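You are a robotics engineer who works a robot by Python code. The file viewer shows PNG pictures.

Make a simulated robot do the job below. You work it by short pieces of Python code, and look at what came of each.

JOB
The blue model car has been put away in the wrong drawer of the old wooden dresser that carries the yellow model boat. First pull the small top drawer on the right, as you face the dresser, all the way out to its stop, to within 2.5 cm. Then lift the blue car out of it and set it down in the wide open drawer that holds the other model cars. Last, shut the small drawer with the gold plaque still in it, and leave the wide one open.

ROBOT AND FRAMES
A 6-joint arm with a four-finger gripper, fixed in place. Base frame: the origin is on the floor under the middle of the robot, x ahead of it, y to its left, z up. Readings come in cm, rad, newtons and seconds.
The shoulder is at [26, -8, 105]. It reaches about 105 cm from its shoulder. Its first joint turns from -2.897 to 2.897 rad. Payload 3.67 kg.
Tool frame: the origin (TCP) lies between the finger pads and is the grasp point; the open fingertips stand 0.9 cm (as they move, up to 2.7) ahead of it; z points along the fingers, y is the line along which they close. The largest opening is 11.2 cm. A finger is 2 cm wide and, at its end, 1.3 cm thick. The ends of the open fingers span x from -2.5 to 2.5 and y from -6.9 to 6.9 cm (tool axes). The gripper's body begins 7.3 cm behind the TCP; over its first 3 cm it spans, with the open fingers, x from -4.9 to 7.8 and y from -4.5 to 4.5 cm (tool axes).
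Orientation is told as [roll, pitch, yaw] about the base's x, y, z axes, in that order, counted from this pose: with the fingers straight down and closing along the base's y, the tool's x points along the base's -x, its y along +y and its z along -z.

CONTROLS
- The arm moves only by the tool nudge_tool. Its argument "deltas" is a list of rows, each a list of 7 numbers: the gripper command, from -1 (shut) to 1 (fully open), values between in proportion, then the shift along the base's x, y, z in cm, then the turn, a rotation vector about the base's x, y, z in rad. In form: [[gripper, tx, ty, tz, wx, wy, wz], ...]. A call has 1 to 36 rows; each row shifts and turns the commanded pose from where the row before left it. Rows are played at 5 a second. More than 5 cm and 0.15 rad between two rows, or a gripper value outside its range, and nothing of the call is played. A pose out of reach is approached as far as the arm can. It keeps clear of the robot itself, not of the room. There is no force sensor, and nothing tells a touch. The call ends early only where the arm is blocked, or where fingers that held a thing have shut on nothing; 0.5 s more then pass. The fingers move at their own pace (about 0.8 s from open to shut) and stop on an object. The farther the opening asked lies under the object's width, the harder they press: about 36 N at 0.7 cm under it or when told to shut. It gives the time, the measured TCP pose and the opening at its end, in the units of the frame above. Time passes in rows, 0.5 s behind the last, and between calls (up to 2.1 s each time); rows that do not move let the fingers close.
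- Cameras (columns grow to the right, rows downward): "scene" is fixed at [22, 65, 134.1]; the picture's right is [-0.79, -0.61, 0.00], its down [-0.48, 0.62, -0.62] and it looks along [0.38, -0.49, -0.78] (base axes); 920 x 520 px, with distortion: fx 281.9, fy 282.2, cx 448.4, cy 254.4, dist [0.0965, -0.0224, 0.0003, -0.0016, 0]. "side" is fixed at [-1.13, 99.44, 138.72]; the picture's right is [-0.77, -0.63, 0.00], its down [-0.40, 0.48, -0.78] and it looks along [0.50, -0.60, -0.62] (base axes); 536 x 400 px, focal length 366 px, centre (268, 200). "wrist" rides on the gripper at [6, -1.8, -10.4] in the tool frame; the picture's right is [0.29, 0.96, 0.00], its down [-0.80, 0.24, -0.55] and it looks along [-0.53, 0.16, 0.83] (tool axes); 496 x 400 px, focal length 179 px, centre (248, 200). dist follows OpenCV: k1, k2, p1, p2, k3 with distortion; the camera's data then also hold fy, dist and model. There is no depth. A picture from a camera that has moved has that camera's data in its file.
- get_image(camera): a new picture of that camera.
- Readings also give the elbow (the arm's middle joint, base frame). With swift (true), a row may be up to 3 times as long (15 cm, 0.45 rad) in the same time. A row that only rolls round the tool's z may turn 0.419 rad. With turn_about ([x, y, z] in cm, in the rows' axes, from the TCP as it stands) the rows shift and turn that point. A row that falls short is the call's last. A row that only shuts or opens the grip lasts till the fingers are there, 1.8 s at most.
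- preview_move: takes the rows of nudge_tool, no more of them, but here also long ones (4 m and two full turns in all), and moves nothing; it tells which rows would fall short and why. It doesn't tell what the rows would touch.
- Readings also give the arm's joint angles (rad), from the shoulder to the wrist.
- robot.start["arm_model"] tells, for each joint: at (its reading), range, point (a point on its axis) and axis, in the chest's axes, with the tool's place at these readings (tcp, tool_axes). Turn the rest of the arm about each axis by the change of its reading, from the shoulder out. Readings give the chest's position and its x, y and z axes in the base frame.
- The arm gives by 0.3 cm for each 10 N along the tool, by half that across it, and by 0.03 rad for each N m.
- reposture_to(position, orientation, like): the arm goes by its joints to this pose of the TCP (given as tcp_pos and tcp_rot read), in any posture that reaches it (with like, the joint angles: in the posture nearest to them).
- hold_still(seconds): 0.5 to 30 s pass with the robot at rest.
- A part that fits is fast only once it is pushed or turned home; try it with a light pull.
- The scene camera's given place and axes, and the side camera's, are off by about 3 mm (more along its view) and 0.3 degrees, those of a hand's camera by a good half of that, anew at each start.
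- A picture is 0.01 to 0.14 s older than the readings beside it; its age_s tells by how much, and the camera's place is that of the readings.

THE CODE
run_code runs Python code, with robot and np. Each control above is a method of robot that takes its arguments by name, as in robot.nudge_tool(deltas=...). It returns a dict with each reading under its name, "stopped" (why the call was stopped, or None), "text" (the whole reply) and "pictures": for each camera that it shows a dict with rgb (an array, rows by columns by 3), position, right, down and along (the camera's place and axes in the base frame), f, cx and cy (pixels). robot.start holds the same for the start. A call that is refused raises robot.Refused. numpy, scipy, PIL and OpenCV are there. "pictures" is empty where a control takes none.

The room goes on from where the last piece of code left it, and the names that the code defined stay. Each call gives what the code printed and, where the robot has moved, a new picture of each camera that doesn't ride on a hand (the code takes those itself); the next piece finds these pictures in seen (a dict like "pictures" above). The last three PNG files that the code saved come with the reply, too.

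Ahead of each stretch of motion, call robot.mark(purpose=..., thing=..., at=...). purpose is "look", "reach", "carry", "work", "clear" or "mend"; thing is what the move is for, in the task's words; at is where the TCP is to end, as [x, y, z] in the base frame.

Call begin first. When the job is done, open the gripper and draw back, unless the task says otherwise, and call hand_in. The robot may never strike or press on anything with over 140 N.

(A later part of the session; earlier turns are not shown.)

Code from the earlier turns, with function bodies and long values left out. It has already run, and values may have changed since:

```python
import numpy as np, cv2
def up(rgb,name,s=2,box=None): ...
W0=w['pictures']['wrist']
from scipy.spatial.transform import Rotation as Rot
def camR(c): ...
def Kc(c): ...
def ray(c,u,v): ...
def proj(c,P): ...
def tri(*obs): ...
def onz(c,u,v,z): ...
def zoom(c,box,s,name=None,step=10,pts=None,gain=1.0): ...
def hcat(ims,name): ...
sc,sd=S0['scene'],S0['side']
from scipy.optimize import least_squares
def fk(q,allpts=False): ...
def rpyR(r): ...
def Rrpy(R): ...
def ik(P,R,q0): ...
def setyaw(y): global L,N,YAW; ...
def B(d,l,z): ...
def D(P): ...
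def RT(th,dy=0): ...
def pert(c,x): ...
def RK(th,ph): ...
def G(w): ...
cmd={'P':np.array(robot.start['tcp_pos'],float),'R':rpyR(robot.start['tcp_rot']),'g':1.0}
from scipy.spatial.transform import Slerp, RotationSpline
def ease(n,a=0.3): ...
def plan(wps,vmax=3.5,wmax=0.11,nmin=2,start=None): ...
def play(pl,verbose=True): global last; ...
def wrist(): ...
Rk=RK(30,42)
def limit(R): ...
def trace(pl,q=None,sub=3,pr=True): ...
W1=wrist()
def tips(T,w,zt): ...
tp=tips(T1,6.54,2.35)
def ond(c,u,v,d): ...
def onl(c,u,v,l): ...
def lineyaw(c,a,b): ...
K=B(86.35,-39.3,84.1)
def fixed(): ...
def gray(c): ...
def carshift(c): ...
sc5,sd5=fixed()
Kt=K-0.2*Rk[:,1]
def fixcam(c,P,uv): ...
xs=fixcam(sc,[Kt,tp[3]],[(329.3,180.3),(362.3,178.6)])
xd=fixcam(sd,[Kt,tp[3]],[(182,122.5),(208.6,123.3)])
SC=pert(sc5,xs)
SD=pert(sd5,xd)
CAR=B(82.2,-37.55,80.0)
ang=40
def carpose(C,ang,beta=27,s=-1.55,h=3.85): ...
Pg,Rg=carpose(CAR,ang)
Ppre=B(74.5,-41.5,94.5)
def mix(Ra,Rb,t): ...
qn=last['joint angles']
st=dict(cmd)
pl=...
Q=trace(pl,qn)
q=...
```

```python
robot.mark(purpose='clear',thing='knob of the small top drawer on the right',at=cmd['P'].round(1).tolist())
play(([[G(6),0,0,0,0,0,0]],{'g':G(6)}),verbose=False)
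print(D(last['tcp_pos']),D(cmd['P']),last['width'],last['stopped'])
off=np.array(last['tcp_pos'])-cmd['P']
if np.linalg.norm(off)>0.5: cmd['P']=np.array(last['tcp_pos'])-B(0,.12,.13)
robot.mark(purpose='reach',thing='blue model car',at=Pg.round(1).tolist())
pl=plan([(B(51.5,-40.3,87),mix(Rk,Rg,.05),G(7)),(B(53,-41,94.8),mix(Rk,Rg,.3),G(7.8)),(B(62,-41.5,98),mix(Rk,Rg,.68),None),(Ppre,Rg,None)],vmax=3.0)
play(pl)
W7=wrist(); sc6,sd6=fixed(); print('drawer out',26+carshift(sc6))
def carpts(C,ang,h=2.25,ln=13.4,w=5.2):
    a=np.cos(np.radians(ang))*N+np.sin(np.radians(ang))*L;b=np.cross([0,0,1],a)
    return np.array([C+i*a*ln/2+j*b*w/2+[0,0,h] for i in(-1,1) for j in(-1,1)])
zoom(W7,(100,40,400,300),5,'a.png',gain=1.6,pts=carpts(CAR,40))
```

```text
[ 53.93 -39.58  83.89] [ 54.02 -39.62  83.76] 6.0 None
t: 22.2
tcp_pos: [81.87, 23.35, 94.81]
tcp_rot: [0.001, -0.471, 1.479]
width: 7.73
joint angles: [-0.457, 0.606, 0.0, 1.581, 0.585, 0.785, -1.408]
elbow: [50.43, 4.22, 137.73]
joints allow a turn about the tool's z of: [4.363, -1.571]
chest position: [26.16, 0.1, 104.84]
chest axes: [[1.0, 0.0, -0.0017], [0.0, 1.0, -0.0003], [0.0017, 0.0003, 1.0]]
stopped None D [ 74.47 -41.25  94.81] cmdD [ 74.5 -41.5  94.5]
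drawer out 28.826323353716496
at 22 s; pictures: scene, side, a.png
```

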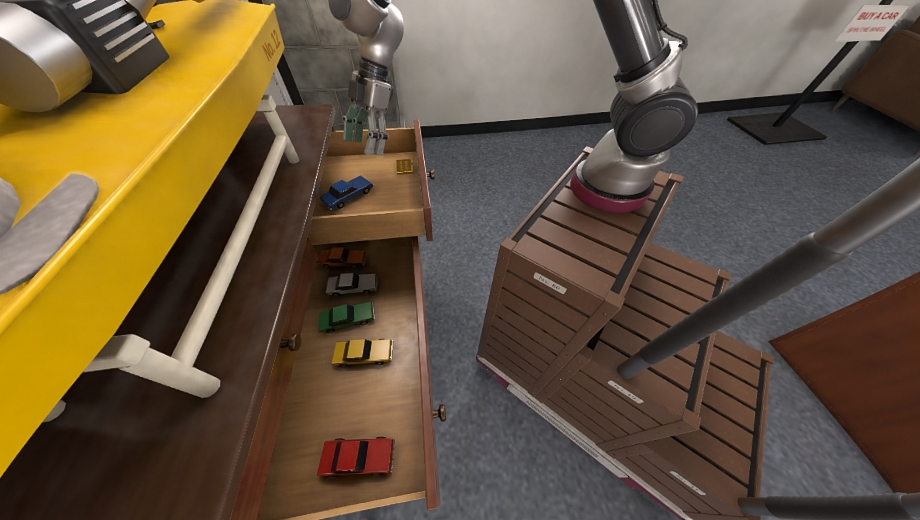

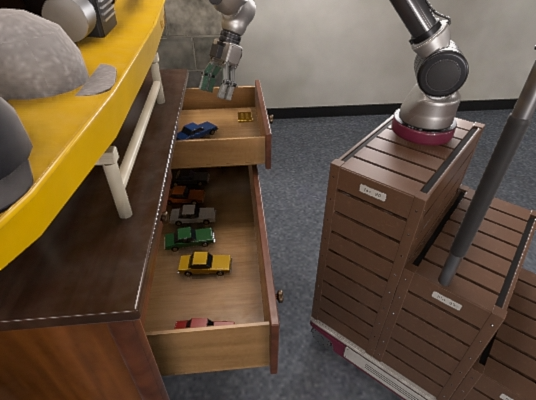

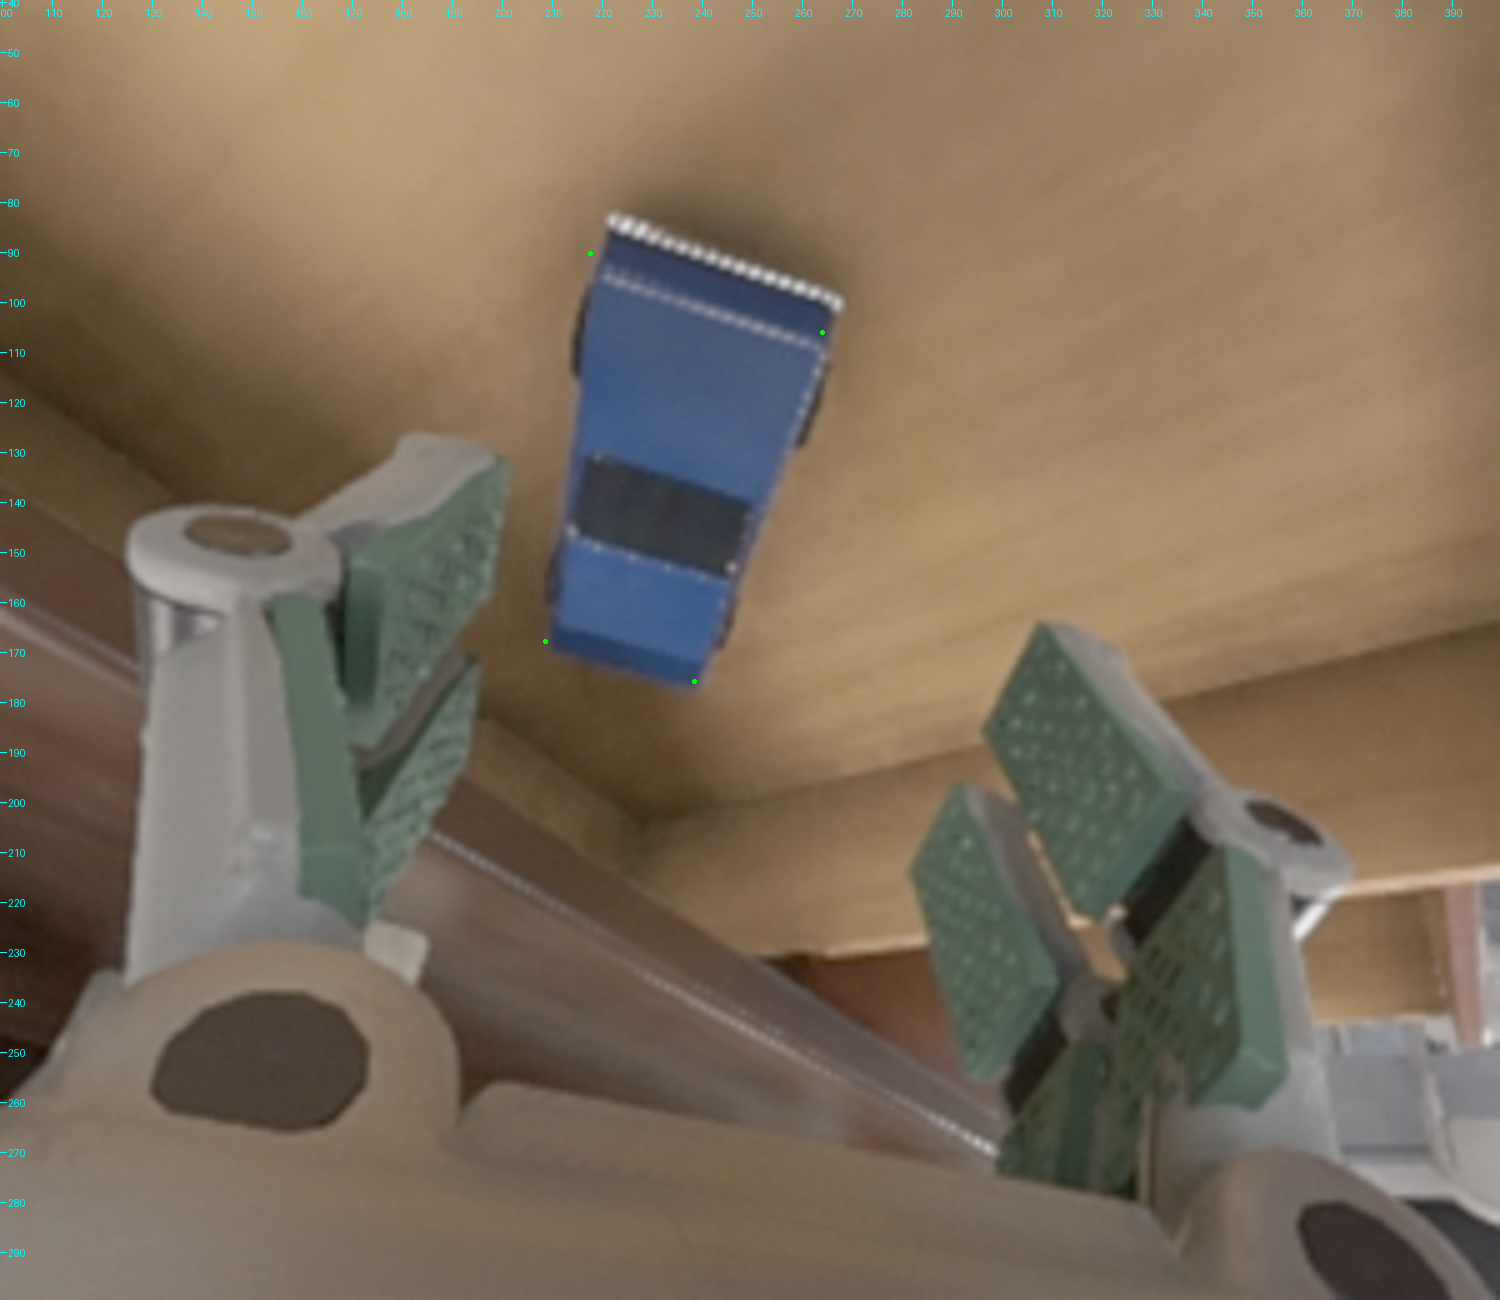

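```python
SC6=pert(sc6,xs)
sh=-0.6
res={}
for n,a,b in (('hood far',(359.8,175.3),(219.3,93.5)),('hood near',(370.5,182.8),(264.5,109)),('roof far front',(341.5,179.3),(213.3,146.3)),('roof near front',(350.7,186),(245.8,155.5)),('rear far',(319.8,196.7),(209.5,169.5)),('rear near',(329.7,205),(239,177.5)),('bumper near',(373,184),(267.5,100)),('front wheel',(366,190.3),(263,120)),('rear wheel',(340.3,204.8),(245,163.5))):
    P,e=tri((SC6,a[0]+sh,a[1]),(W7,*b));res[n]=P
    av=np.cos(np.radians(40))*N+np.sin(np.radians(40))*L;bv=np.cross([0,0,1],av)
    print(n,D(P),e,'a,b',round((P-CAR)@av,2),round((P-CAR)@bv,2))
print('wall top',D(onz(W7,380,216,88.2)),'floor',D(onl(W7,380,167,-21.0)),D(onl(W7,230,204,-21.0)))
print('edge',D(onz(W7,190,208,92.5)),D(onz(W7,298,269.5,92.5)))
T=(np.array(last['tcp_pos']),rpyR(last['tcp_rot']))
box=np.array([T[0]+T[1]@np.array([x,y,z]) for x in(-4.9,-3,3) for y in(-4.5,4.5) for z in(-7.3,)])
zoom(SC6,(320,0,430,170),7,'a.png',gain=1.4,pts=box)
```

```text
hood far [ 78.84 -43.51  82.33] [0.06, 0.06] a,b -6.41 -2.41
hood near [ 75.57 -39.59  82.37] [0.09, 0.09] a,b -6.39 2.69
roof far front [ 83.1  -39.47  84.22] [0.03, 0.03] a,b -0.54 -2.06
roof near front [ 80.31 -36.15  84.25] [0.09, 0.09] a,b -0.55 2.29
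rear far [ 88.97 -34.95  82.37] [0.07, 0.07] a,b 6.85 -2.36
rear near [ 85.76 -31.01  82.48] [0.08, 0.08] a,b 6.93 2.73
bumper near [ 75.04 -39.96  81.63] [0.08, 0.08] a,b -7.04 2.76
front wheel [ 76.99 -37.82  81.19] [0.13, 0.13] a,b -4.17 3.14
rear wheel [ 83.64 -32.37  81.18] [0.03, 0.03] a,b 4.43 3.05
wall top [ 67.24 -20.79  88.2 ] floor [ 65.63 -21.    80.03] [ 96.72 -21.    80.08]
edge [ 85.08 -38.63  92.5 ] [85.06 -5.93 92.5 ]
at 22 s; pictures: a.png
```

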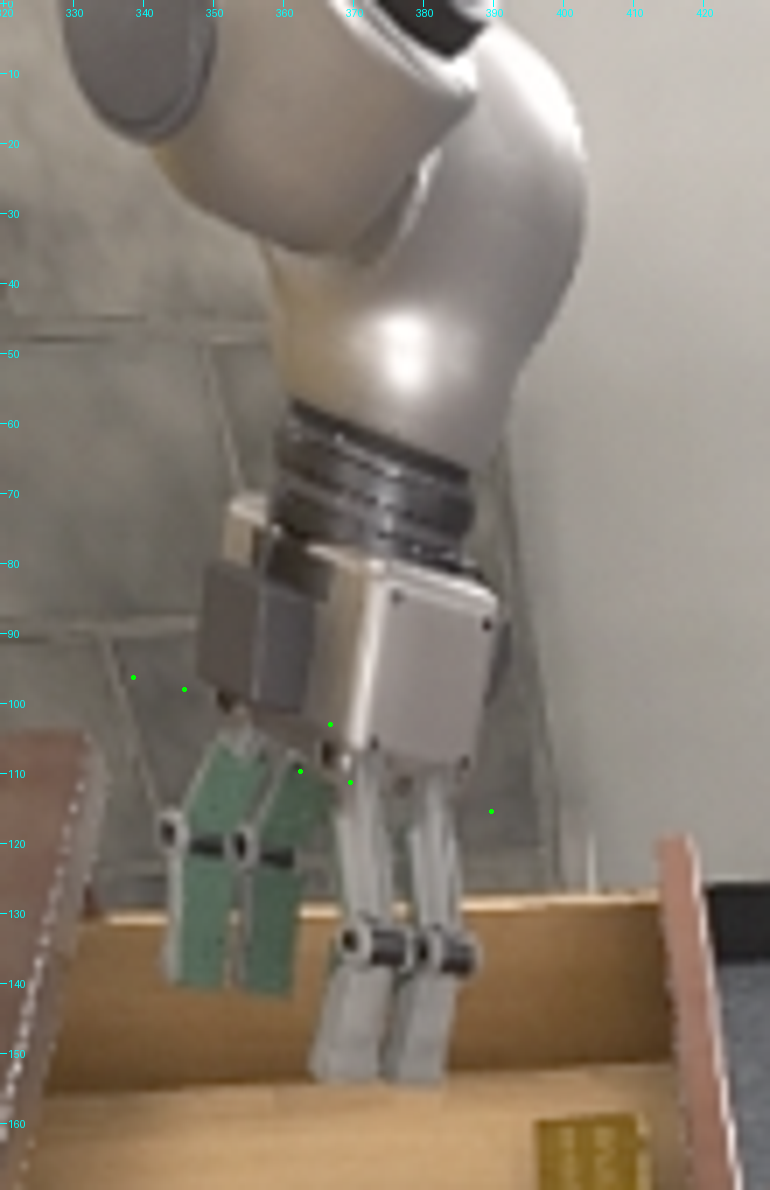

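```python
CAR2=CAR+0.15*av+0.15*bv+[0,0,0.1]
Pg,Rg=carpose(CAR2,40,s=-1.55,h=3.85)
OFF=B(0,0.22,0.27)
def handpts(w):
    p=[]
    for s in(-1,1):
        for x in(-2.5,2.5):
            for t in np.linspace(0,1,6):
                p.append([x,s*(w/2+1.3+.7*t),2.3-4.3*t]); p.append([x,s*((w/2+2)*(1-t)+4.3*t),-2.3-5*t])
        for x in(-3.2,3.2):
            for z in(-7.3,-9,-11,-15): p.append([x,s*4.5,z])
        for z in(-8,-10,-14): p.append([-4.9,s*2.5,z])
    return np.array(p)
pl=plan([(Pg-3.0*av+[0,0,2.6]-OFF,Rg,G(7.3)),(Pg-OFF,Rg,G(7.2))],vmax=1.7)
for P,R in zip(pl[2],pl[3].as_matrix()):
    X=P+OFF+handpts(7.4)@R.T; d=X@N; z=X[:,2]
    print(D(P),round(np.hypot(np.maximum(85.05-d,0),np.maximum(np.maximum(90-z,z-92.6),0)).min(),2),z.min().round(2))
robot.mark(purpose='reach',thing='blue model car',at=Pg.round(1).tolist())
play(pl)
W8=wrist(); sc7,sd7=fixed()
zoom(W8,(100,40,400,300),4,'a.png',gain=1.6,pts=carpts(CAR2,40))
hcat([zoom(sc7,(300,110,410,230),8,gain=1.4),zoom(sd7,(160,60,250,160),9,gain=1.4)],'b.png')
```

```text
[ 74.5 -41.5  94.5] 4.99 91.59
[ 74.66 -41.5   94.05] 4.74 91.13
[ 75.13 -41.46  92.85] 4.2 89.93
[ 75.82 -41.36  91.29] 3.51 88.38
[ 76.58 -41.18  89.77] 2.88 86.86
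[ 77.39 -40.95  88.35] 2.48 85.44
[ 78.23 -40.67  87.02] 2.02 84.1
[ 79.11 -40.29  85.77] 1.57 82.85
[ 80.04 -39.53  84.68] 1.37 81.76
[ 80.76 -38.82  83.94] 1.13 81.02
[ 81.03 -38.55  83.68] 1.05 80.77
t: 24.6
tcp_pos: [84.54, 30.07, 83.87]
tcp_rot: [0.001, -0.475, 1.484]
width: 7.33
joint angles: [-0.529, 0.86, 0.0, 1.417, 0.639, 0.679, -1.422]
elbow: [55.95, 9.52, 129.65]
joints allow a turn about the tool's z of: [4.363, -1.571]
chest position: [26.16, 0.12, 104.84]
chest axes: [[1.0, -0.0001, -0.0017], [0.0001, 1.0, -0.0006], [0.0017, 0.0006, 1.0]]
stopped None D [ 81.11 -38.37  83.87] cmdD [ 81.03 -38.55  83.68]
at 25 s; pictures: scene, side, a.png, b.png
```

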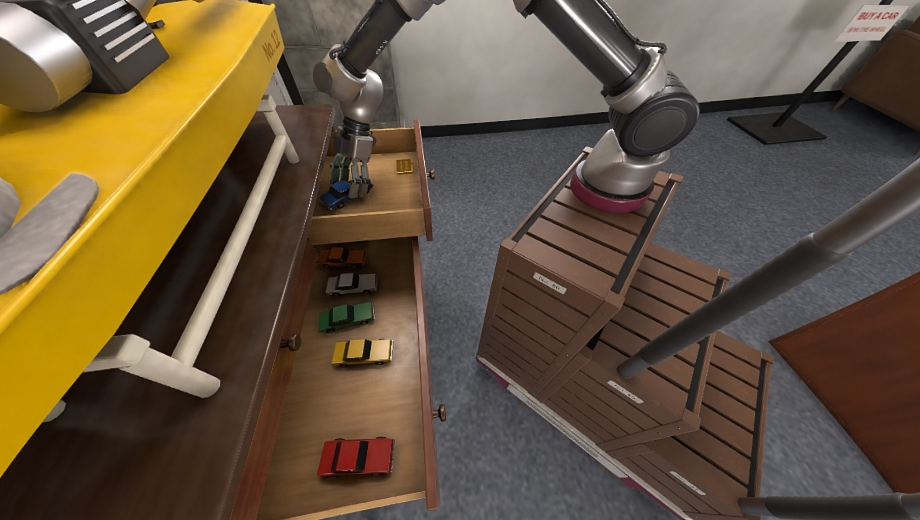

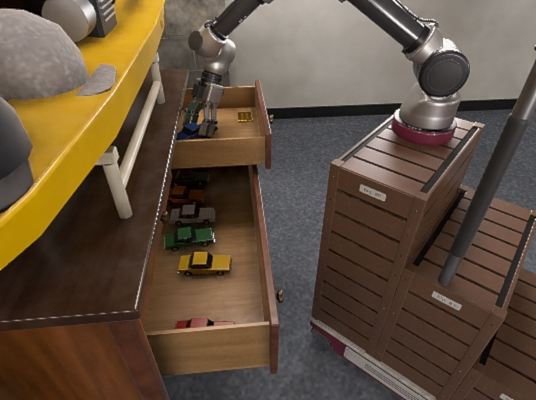

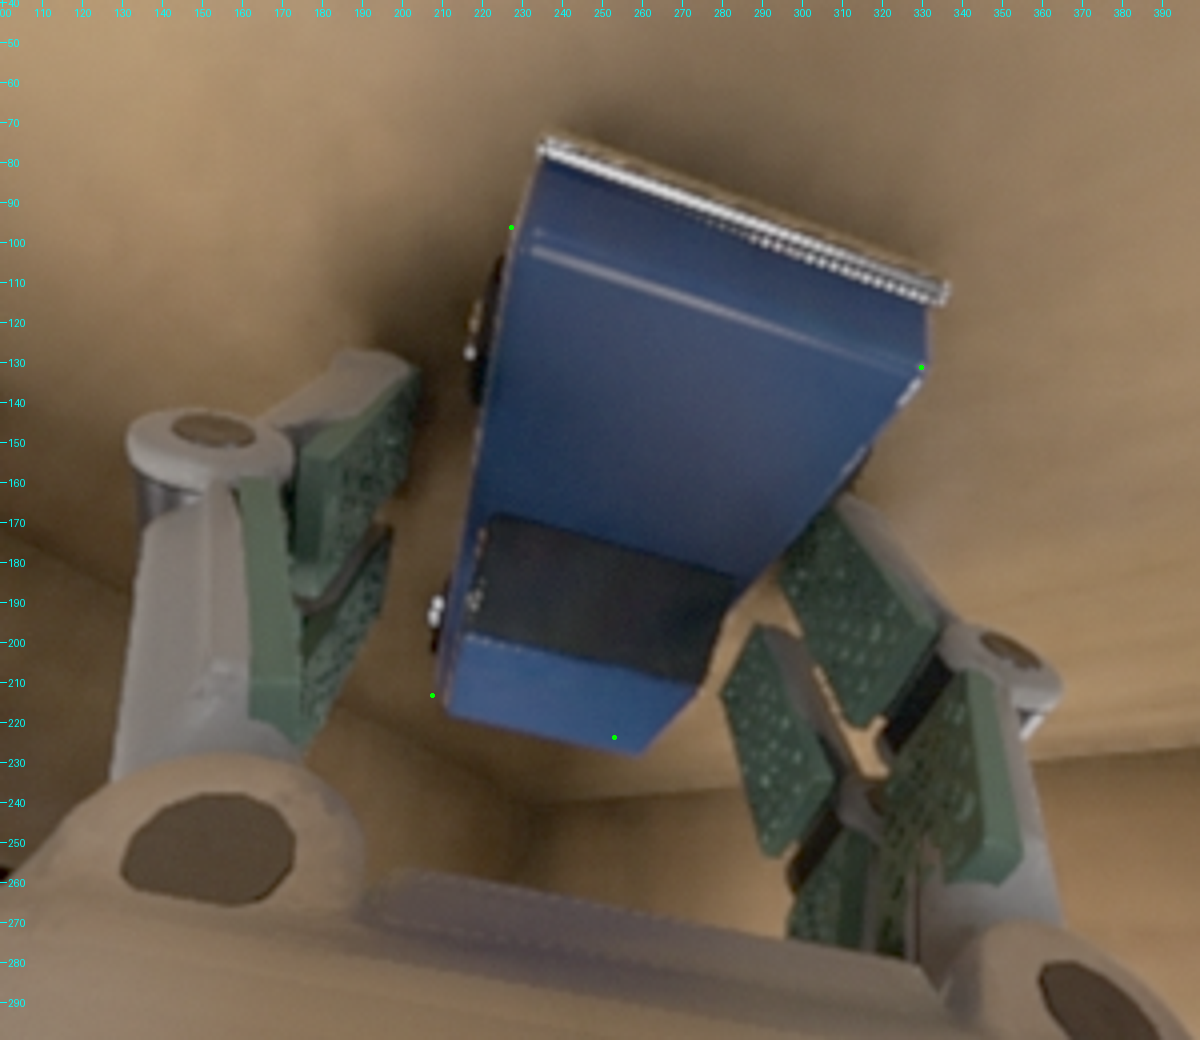

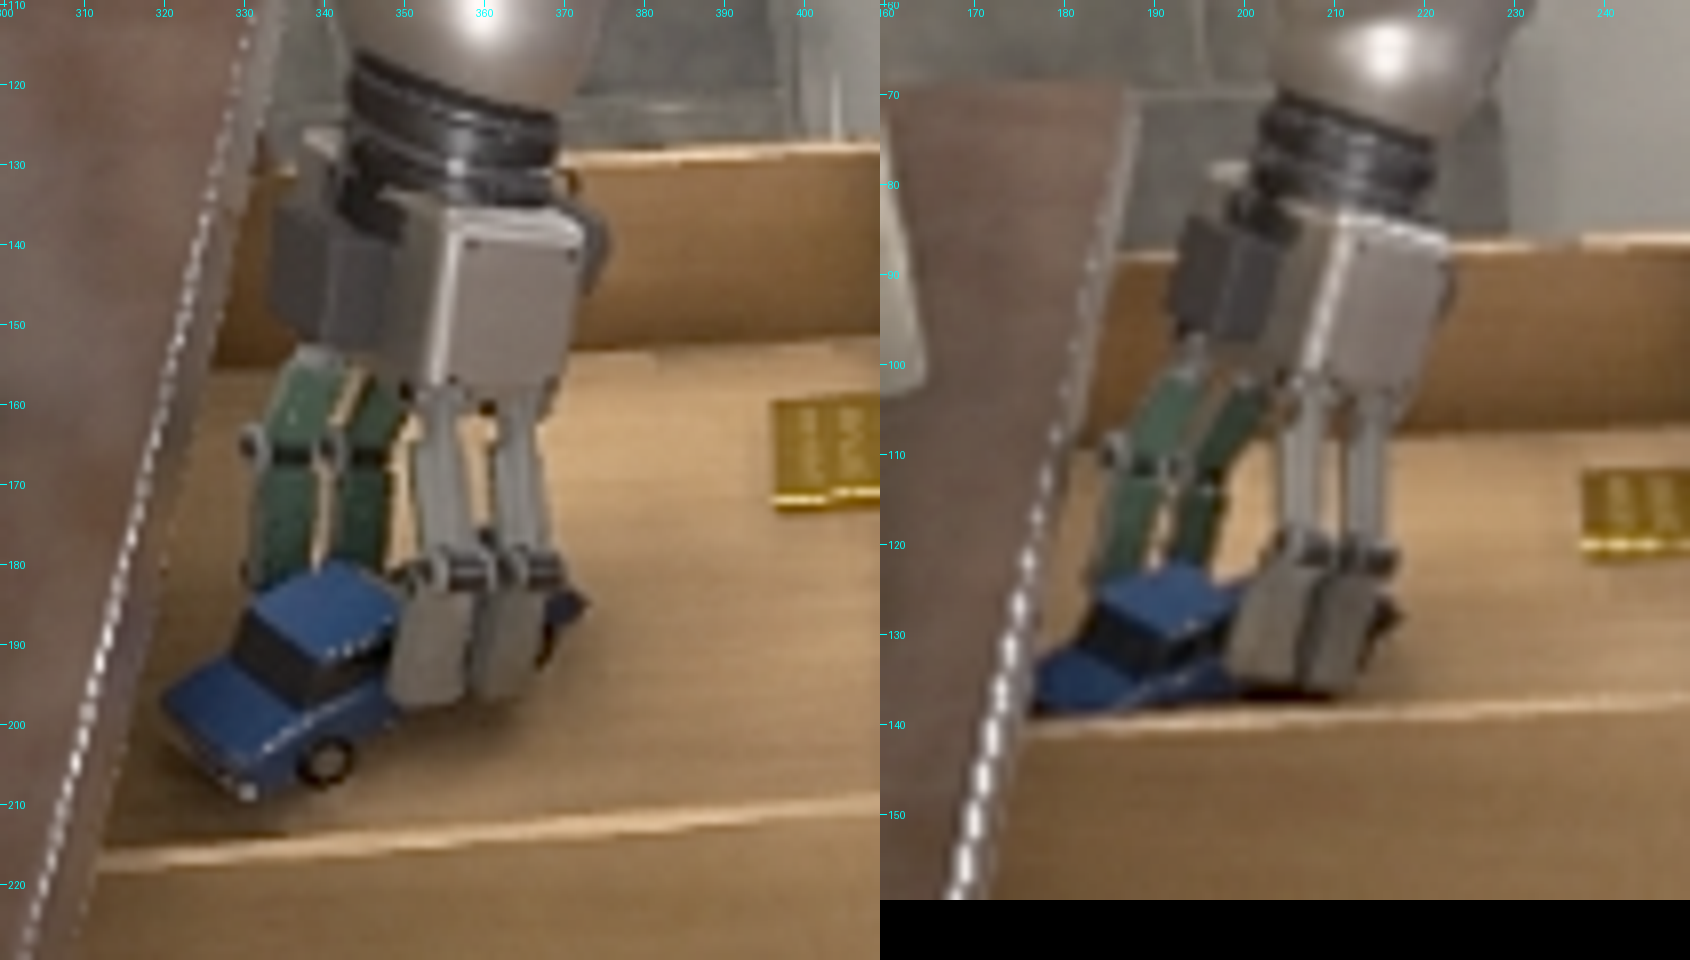

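```python
play(([[-1,0,0,0,0,0,0]],{'g':-1.0}))
Tg=(np.array(last['tcp_pos']),rpyR(last['tcp_rot']))
W9=wrist()
zoom(W9,(100,40,400,300),4,'a.png',gain=1.6,pts=carpts(CAR2,40))
print('pole',tri((sc,626,373),(sd,444.5,281)),tri((sc,830,245),(sd,520,117)))
Rp=RT(63,0)
wps=[(B(77.3,-38.5,86.2),Rg,None),(B(74,-37.5,92),RT(63,38),None),(B(73.5,-30,96.5),RT(63,33),None),(B(73.5,-10,96.5),RT(63,16),None),(B(74,6,92.5),RT(63,4),None),(B(75,12.2,84),Rp,None)]
pl=plan(wps,vmax=2.8)
Q=trace(pl,last['joint angles'])
print(robot.preview_move(deltas=pl[0].tolist())['text'])
```

```text
t: 25.9
tcp_pos: [84.53, 30.07, 83.91]
tcp_rot: [0.001, -0.475, 1.484]
width: 5.4
joint angles: [-0.529, 0.859, 0.0, 1.419, 0.637, 0.677, -1.422]
elbow: [56.14, 9.55, 129.57]
joints allow a turn about the tool's z of: [4.363, -1.571]
chest position: [26.15, 0.12, 104.84]
chest axes: [[1.0, 0.0, -0.0017], [0.0, 1.0, -0.0006], [0.0017, 0.0006, 1.0]]
stopped None D [ 81.1  -38.37  83.91] cmdD [ 81.03 -38.55  83.68]
pole (array([ 2.19, 23.54, 63.73]), [0.12, 0.12]) (array([  2.5 ,  23.05, 109.  ]), [0.17, 0.17])
1 [ 80.81 -38.55  83.78] [-0.53  0.86  0.    1.42  0.63  0.68 -1.42] 0.0
2 [ 80.15 -38.55  84.11] [-0.52  0.85  0.    1.44  0.64  0.67 -1.43] 0.0
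3 [ 79.14 -38.54  84.7 ] [-0.52  0.82  0.    1.48  0.65  0.67 -1.44] 0.0
4 [ 77.91 -38.52  85.62] [-0.51  0.79  0.    1.52  0.65  0.66 -1.46] 0.0
5 [ 76.66 -38.46  86.95] [-0.51  0.74  0.    1.56  0.65  0.66 -1.46] 0.0
6 [ 75.3  -38.21  88.97] [-0.51  0.69  0.    1.61  0.65  0.66 -1.44] 0.0
7 [ 74.21 -37.75  91.21] [-0.51  0.63  0.    1.65  0.63  0.67 -1.4 ] 0.0
8 [ 73.85 -36.81  93.07] [-0.53  0.58  0.    1.68  0.61  0.67 -1.35] 0.0
9 [ 73.64 -34.55  94.92] [-0.58  0.53  0.    1.71  0.59  0.65 -1.26] 0.0
10 [ 73.52 -31.66  96.24] [-0.64  0.49  0.    1.75  0.56  0.62 -1.16] 0.0
11 [ 73.5 -29.   96.5] [-0.69  0.47  0.    1.78  0.53  0.57 -1.06] 0.0
12 [ 73.5  -26.36  96.5 ] [-0.75  0.46  0.    1.81  0.5   0.52 -0.94] 0.0
13 [ 73.5  -23.62  96.5 ] [-0.82  0.45  0.    1.84  0.45  0.47 -0.81] 0.0
14 [ 73.5  -20.81  96.5 ] [-0.88  0.44  0.    1.86  0.38  0.42 -0.65] 0.0
15 [ 73.5  -17.97  96.5 ] [-0.95  0.44  0.    1.88  0.28  0.37 -0.47] 0.0
16 [ 73.5  -15.13  96.5 ] [-1.02  0.44  0.    1.91  0.17  0.34 -0.26] 0.0
17 [ 73.5  -12.31  96.5 ] [-1.08  0.44  0.    1.92  0.02  0.31 -0.03] 0.0
18 [73.5  -9.56 96.5 ] [-1.14  0.44  0.    1.94 -0.13  0.29  0.2 ] 0.0
19 [73.53 -6.73 96.3 ] [-1.19  0.46  0.    1.95 -0.28  0.28  0.43] 0.0
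20 [73.58 -3.82 95.84] [-1.24  0.48  0.    1.94 -0.42  0.29  0.64] 0.0
21 [73.67 -0.95 95.17] [-1.29  0.51  0.    1.93 -0.54  0.3   0.83] 0.0
22 [73.77  1.78 94.32] [-1.33  0.55  0.    1.9  -0.63  0.32  0.98] 0.0
23 [73.89  4.24 93.36] [-1.37  0.58  0.    1.87 -0.69  0.34  1.11] 0.0
24 [74.02  6.27 92.34] [-1.4   0.62  0.    1.84 -0.73  0.36  1.2 ] 0.0
25 [74.18  7.95 90.97] [-1.42  0.66  0.    1.81 -0.77  0.37  1.27] 0.0
26 [74.38  9.34 89.28] [-1.44  0.7   0.    1.79 -0.82  0.37  1.34] 0.0
27 [74.58 10.43 87.58] [-1.45  0.74  0.    1.77 -0.86  0.37  1.41] 0.0
28 [74.76 11.23 86.08] [-1.45  0.78  0.    1.75 -0.9   0.36  1.46] 0.0
29 [74.89 11.78 84.95] [-1.46  0.8   0.    1.73 -0.92  0.36  1.5 ] 0.0
30 [74.97 12.1  84.24] [-1.46  0.82  0.    1.73 -0.94  0.36  1.53] 0.0
31 [75.  12.2 84. ] [-1.46  0.82  0.    1.72 -0.94  0.36  1.53] 0.0
every row is in reach
at 26 s; pictures: scene, side, a.png
```

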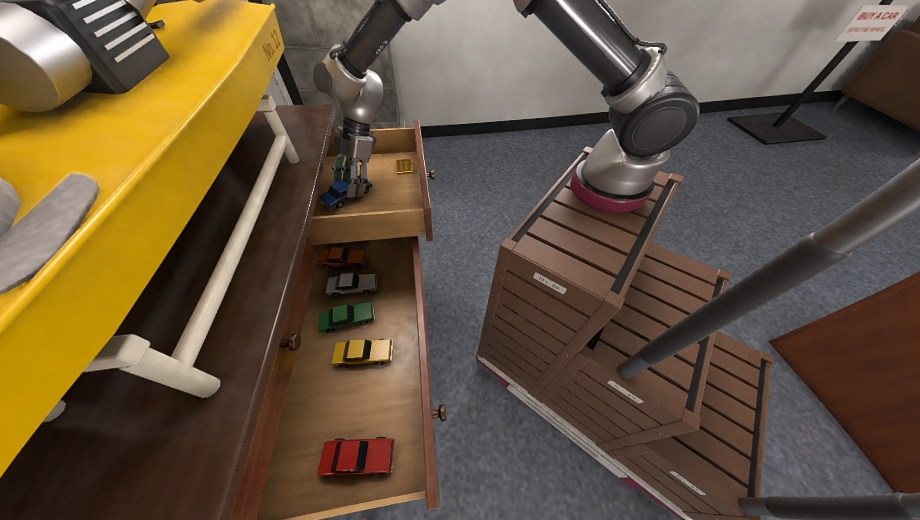

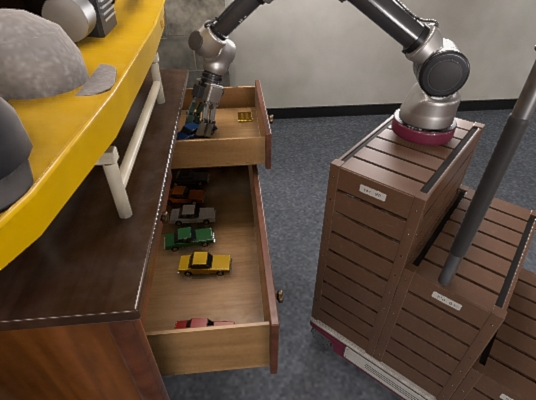

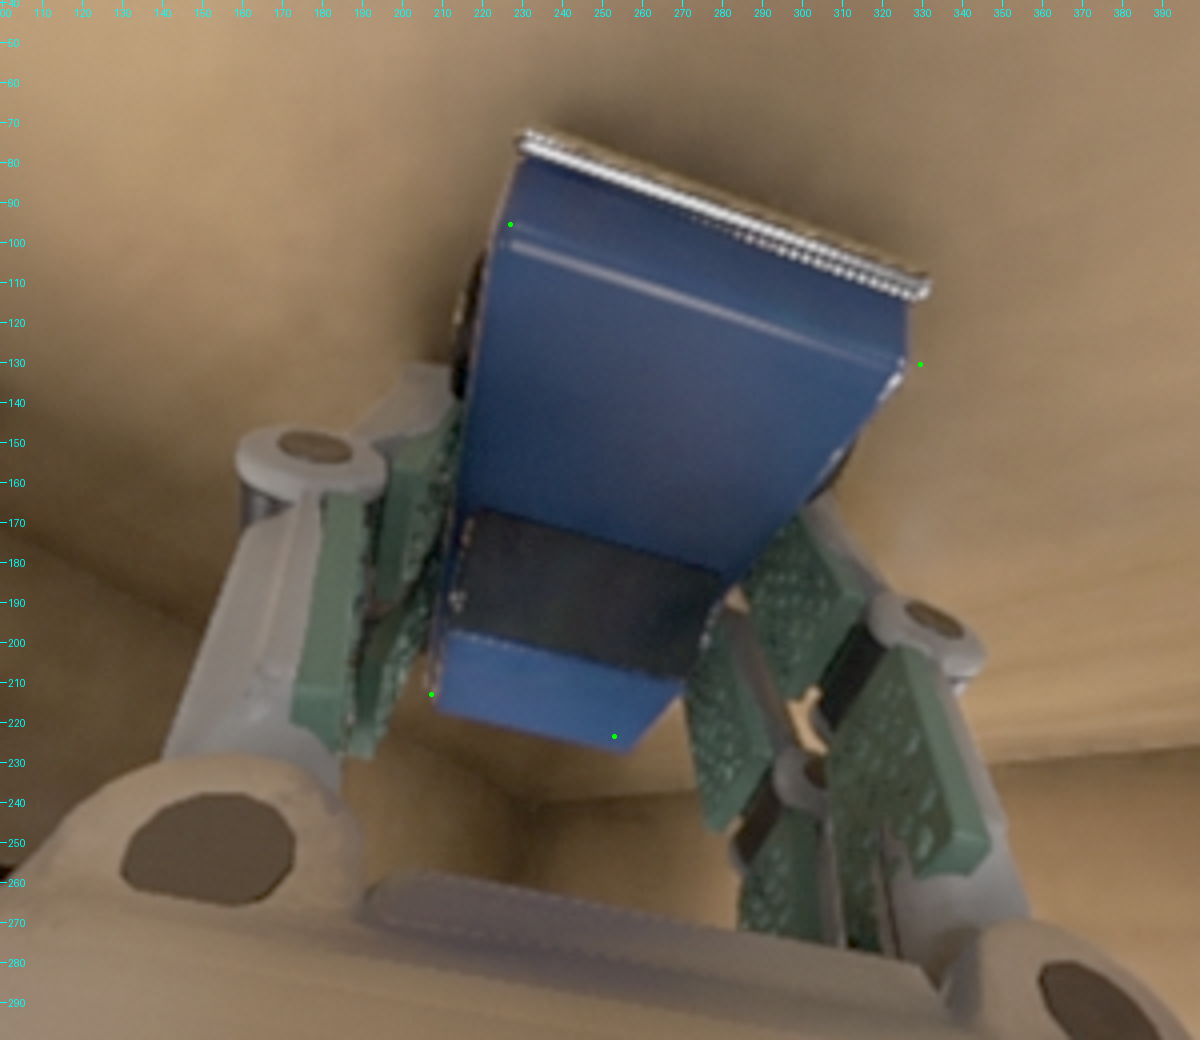

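```python
robot.mark(purpose='carry',thing='blue model car',at=B(82.3,12.3,65).round(1).tolist())
play(pl)
W10=wrist(); sc8,sd8=fixed()
zoom(W10,(0,0,496,400),3,'a.png',gain=1.5,step=20)
hcat([zoom(sc8,(240,220,540,520),3,gain=1.4,step=20),zoom(sd8,(120,100,340,360),4,gain=1.4,step=20)],'b.png')
```

```text
t: 32.4
tcp_pos: [44.3, 61.74, 84.21]
tcp_rot: [0.001, -0.475, 0.789]
width: 5.4
joint angles: [-1.464, 0.815, 0.0, 1.733, -0.962, 0.356, 1.55]
elbow: [29.37, 25.73, 131.27]
joints allow a turn about the tool's z of: [1.396, -4.538]
chest position: [26.04, 0.22, 104.91]
chest axes: [[1.0, 0.0, -0.0012], [0.0, 1.0, -0.0015], [0.0012, 0.0015, 1.0]]
stopped None D [74.96 12.46 84.21] cmdD [75.  12.2 84. ]
at 32 s; pictures: scene, side, a.png, b.png
```

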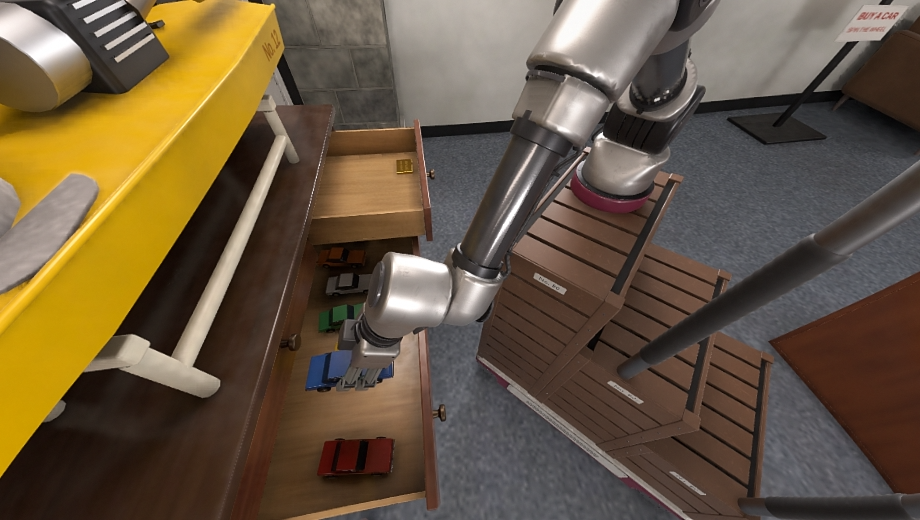

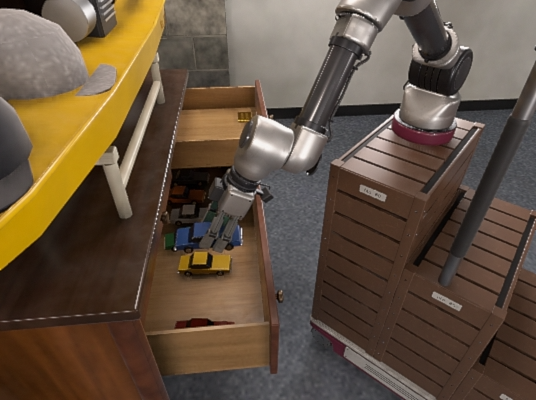

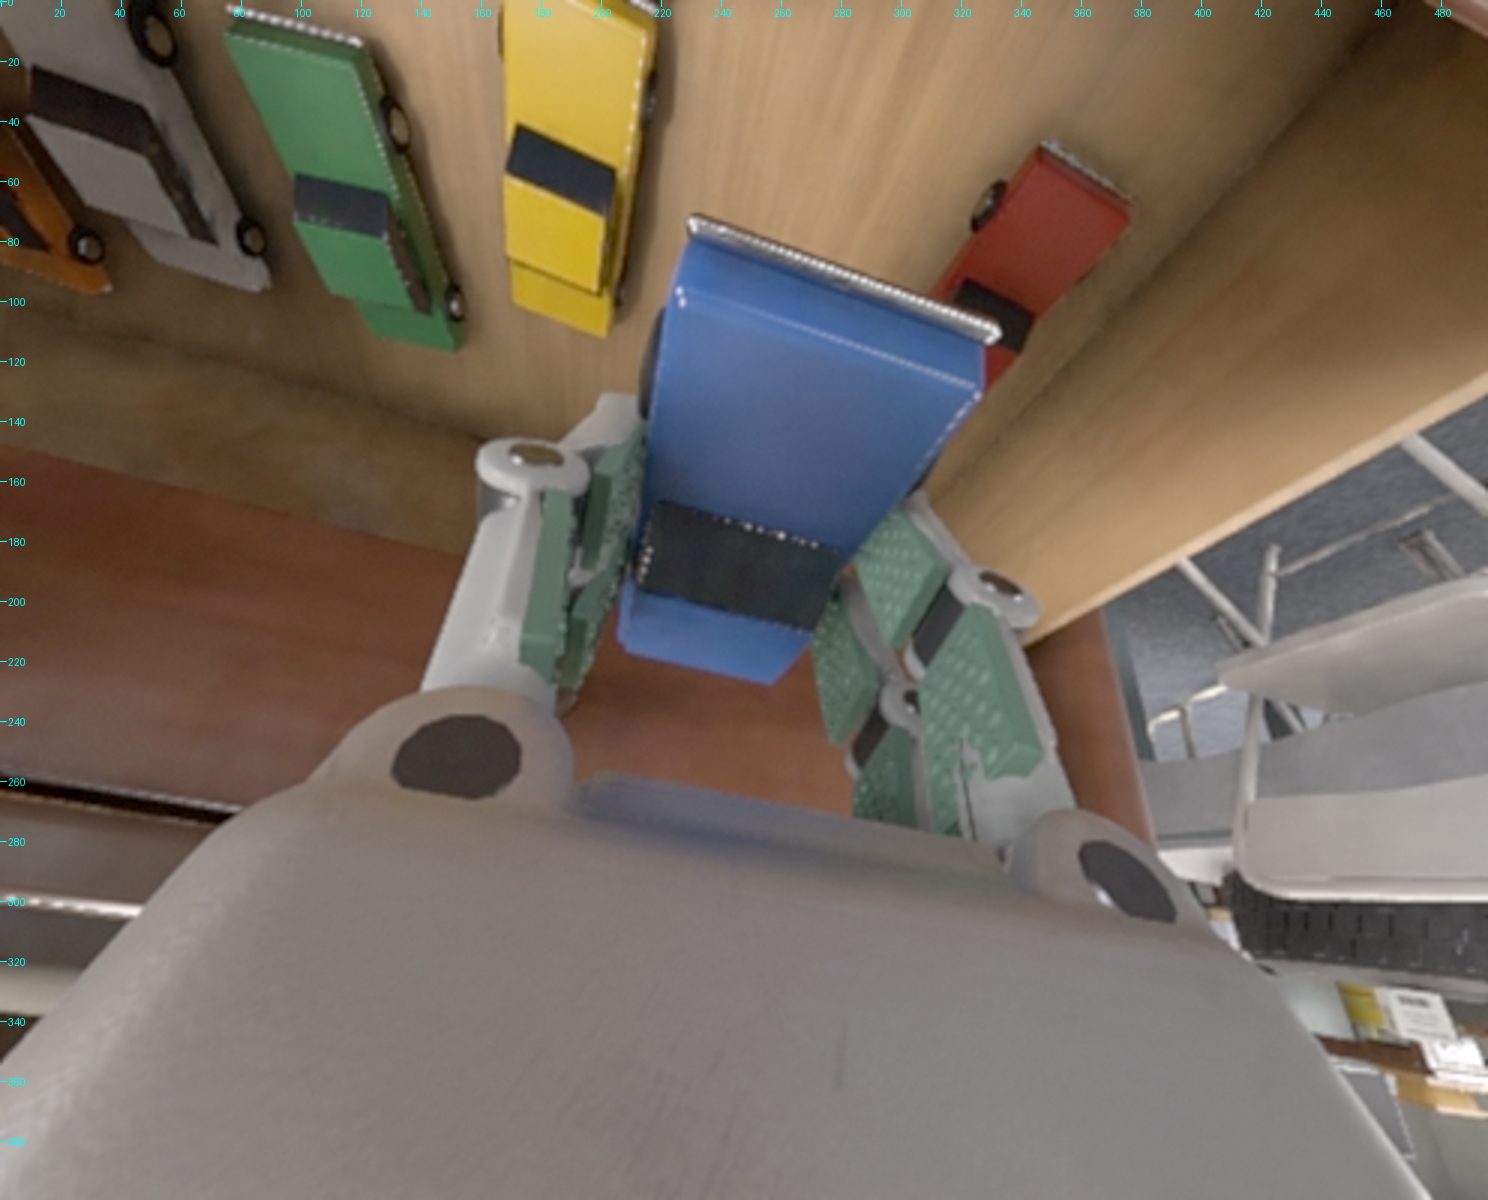

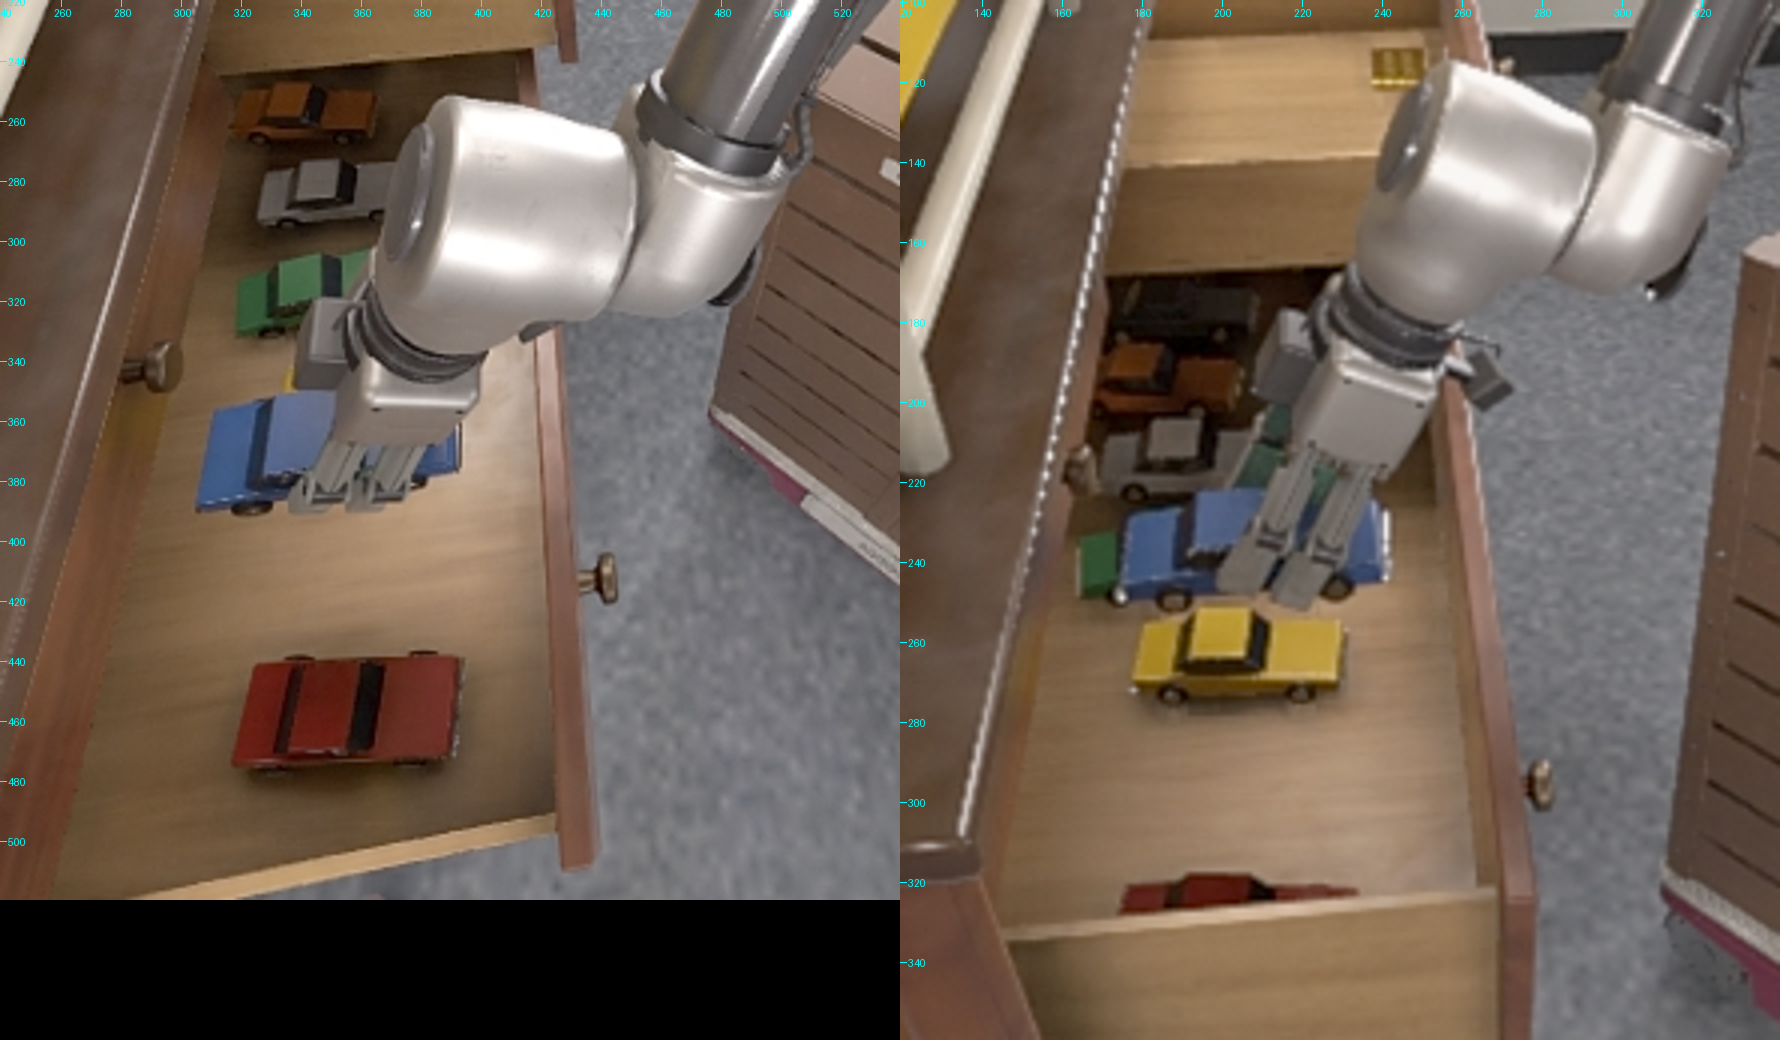

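```python
SC0=pert(sc,xs);SD0=pert(sd,xd)
for n,w0,w10,s,d in (('roof f far',(416.5,172),(168,58),(364.7,338.7),(206.5,251.3)),('roof f near',(432,166),(201,72),(363,356),(205.5,262.5)),('roof r near',(432,176),(199,97),(346,357.5),(191.3,263)),('rear far',(410,188.5),(170,101),(335,342),(180.5,255)),('rear near',(427,183),(202,112),(331,363.5),(177.7,269.5))):
    print(n,*[ (D(p),e) for p,e in (tri((W0,*w0),(W10,*w10)),tri((W10,*w10),(SC0,*s),(SD0,*d)))])
print('red hood',D(onz(W10,346,52,63.2)),D(onz(W10,376,71,63.2)),'yellow wheel',D(onz(W10,217,33,62)))
print('cam housing',[D(onl(SD0,272.5,197,l)) for l in (8.5,10.5,12.5)],[D(onl(SD0,265,202,l)) for l in (8.5,10.5,12.5)],[D(onl(SD0,269.5,186,l)) for l in (8.5,10.5,12.5)])
print('front inner',D(onz(SC0,422,400,77.3)),D(onz(SD0,263,270,77.3)),D(onz(W10,488,5,77.3)))
print('small bottom edge',D(ond(W10,0,147,88.5)),D(ond(W10,150,183,88.5)))
hcat([zoom(W0,(395,145,445,200),12,gain=1.2,step=5),zoom(W10,(155,30,225,120),8,gain=1.2,step=5)],'a.png')
```

```text
roof f far (array([78.99,  0.  , 64.43]), [0.08, 0.08]) (array([79.03, -0.19, 64.5 ]), [0.17, 0.24, 0.1])
roof f near (array([79.16,  4.34, 64.39]), [0.19, 0.19]) (array([79.05,  4.23, 64.88]), [0.16, 0.26, 0.15])
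roof r near (array([82.71,  4.2 , 64.69]), [0.09, 0.09]) (array([82.89,  3.97, 64.74]), [0.21, 0.2, 0.09])
rear far (array([86.32, -1.02, 62.95]), [0.12, 0.12]) (array([86.61, -1.22, 62.73]), [0.07, 0.12, 0.08])
rear near (array([86.75,  4.29, 62.71]), [0.02, 0.02]) (array([86.79,  4.13, 62.78]), [0.17, 0.18, 0.03])
red hood [72.02 21.02 63.2 ] [72.53 25.82 63.2 ] yellow wheel [75.49  5.49 62.  ]
cam housing [array([61.99,  8.5 , 89.07]), array([62.23, 10.5 , 90.65]), array([62.46, 12.5 , 92.23])] [array([63.65,  8.5 , 87.78]), array([63.83, 10.5 , 89.4 ]), array([64.01, 12.5 , 91.02])] [array([62.67,  8.5 , 92.11]), array([62.89, 10.5 , 93.59]), array([63.1 , 12.5 , 95.08])]
front inner [64.72 18.02 77.3 ] [65.06 18.89 77.3 ] [64.92 20.32 77.3 ]
small bottom edge [ 88.5  -16.38  78.08] [88.5   1.09 77.97]
at 32 s; pictures: a.png
```

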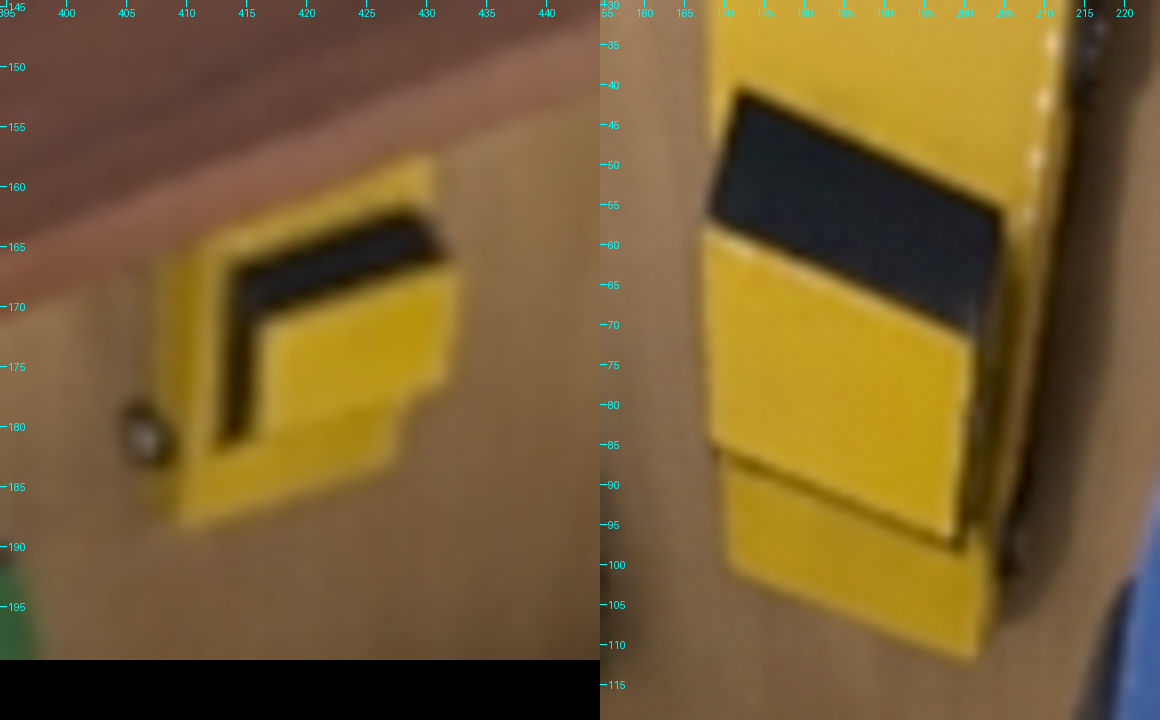

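```python
Pp=B(81.3,12.25,63.97)
robot.mark(purpose='carry',thing='blue model car',at=Pp.round(1).tolist())
pl=plan([(B(78,12.25,78),Rp,None),(B(81,12.25,72),Rp,None),(Pp,Rp,None)],vmax=1.9)
play(pl)
W11=wrist(); sc9,sd9=fixed()
zoom(W11,(0,0,496,320),3,'a.png',gain=1.5,step=20)
hcat([zoom(sc9,(270,320,450,490),5,gain=1.4,step=20),zoom(sd9,(140,200,300,340),6,gain=1.4,step=20)],'b.png')
```

```text
t: 35.7
tcp_pos: [48.78, 66.35, 64.25]
tcp_rot: [0.002, -0.473, 0.781]
width: 5.4
joint angles: [-1.374, 1.26, 0.0, 1.41, -1.323, 0.265, 1.855]
elbow: [34.04, 32.62, 114.19]
joints allow a turn about the tool's z of: [1.222, -4.887]
chest position: [26.05, 0.24, 104.91]
chest axes: [[1.0, 0.0, -0.0012], [0.0, 1.0, -0.0018], [0.0012, 0.0018, 1.0]]
stopped None D [81.39 12.57 64.25] cmdD [81.3  12.25 63.97]
at 36 s; pictures: scene, side, a.png, b.png
```

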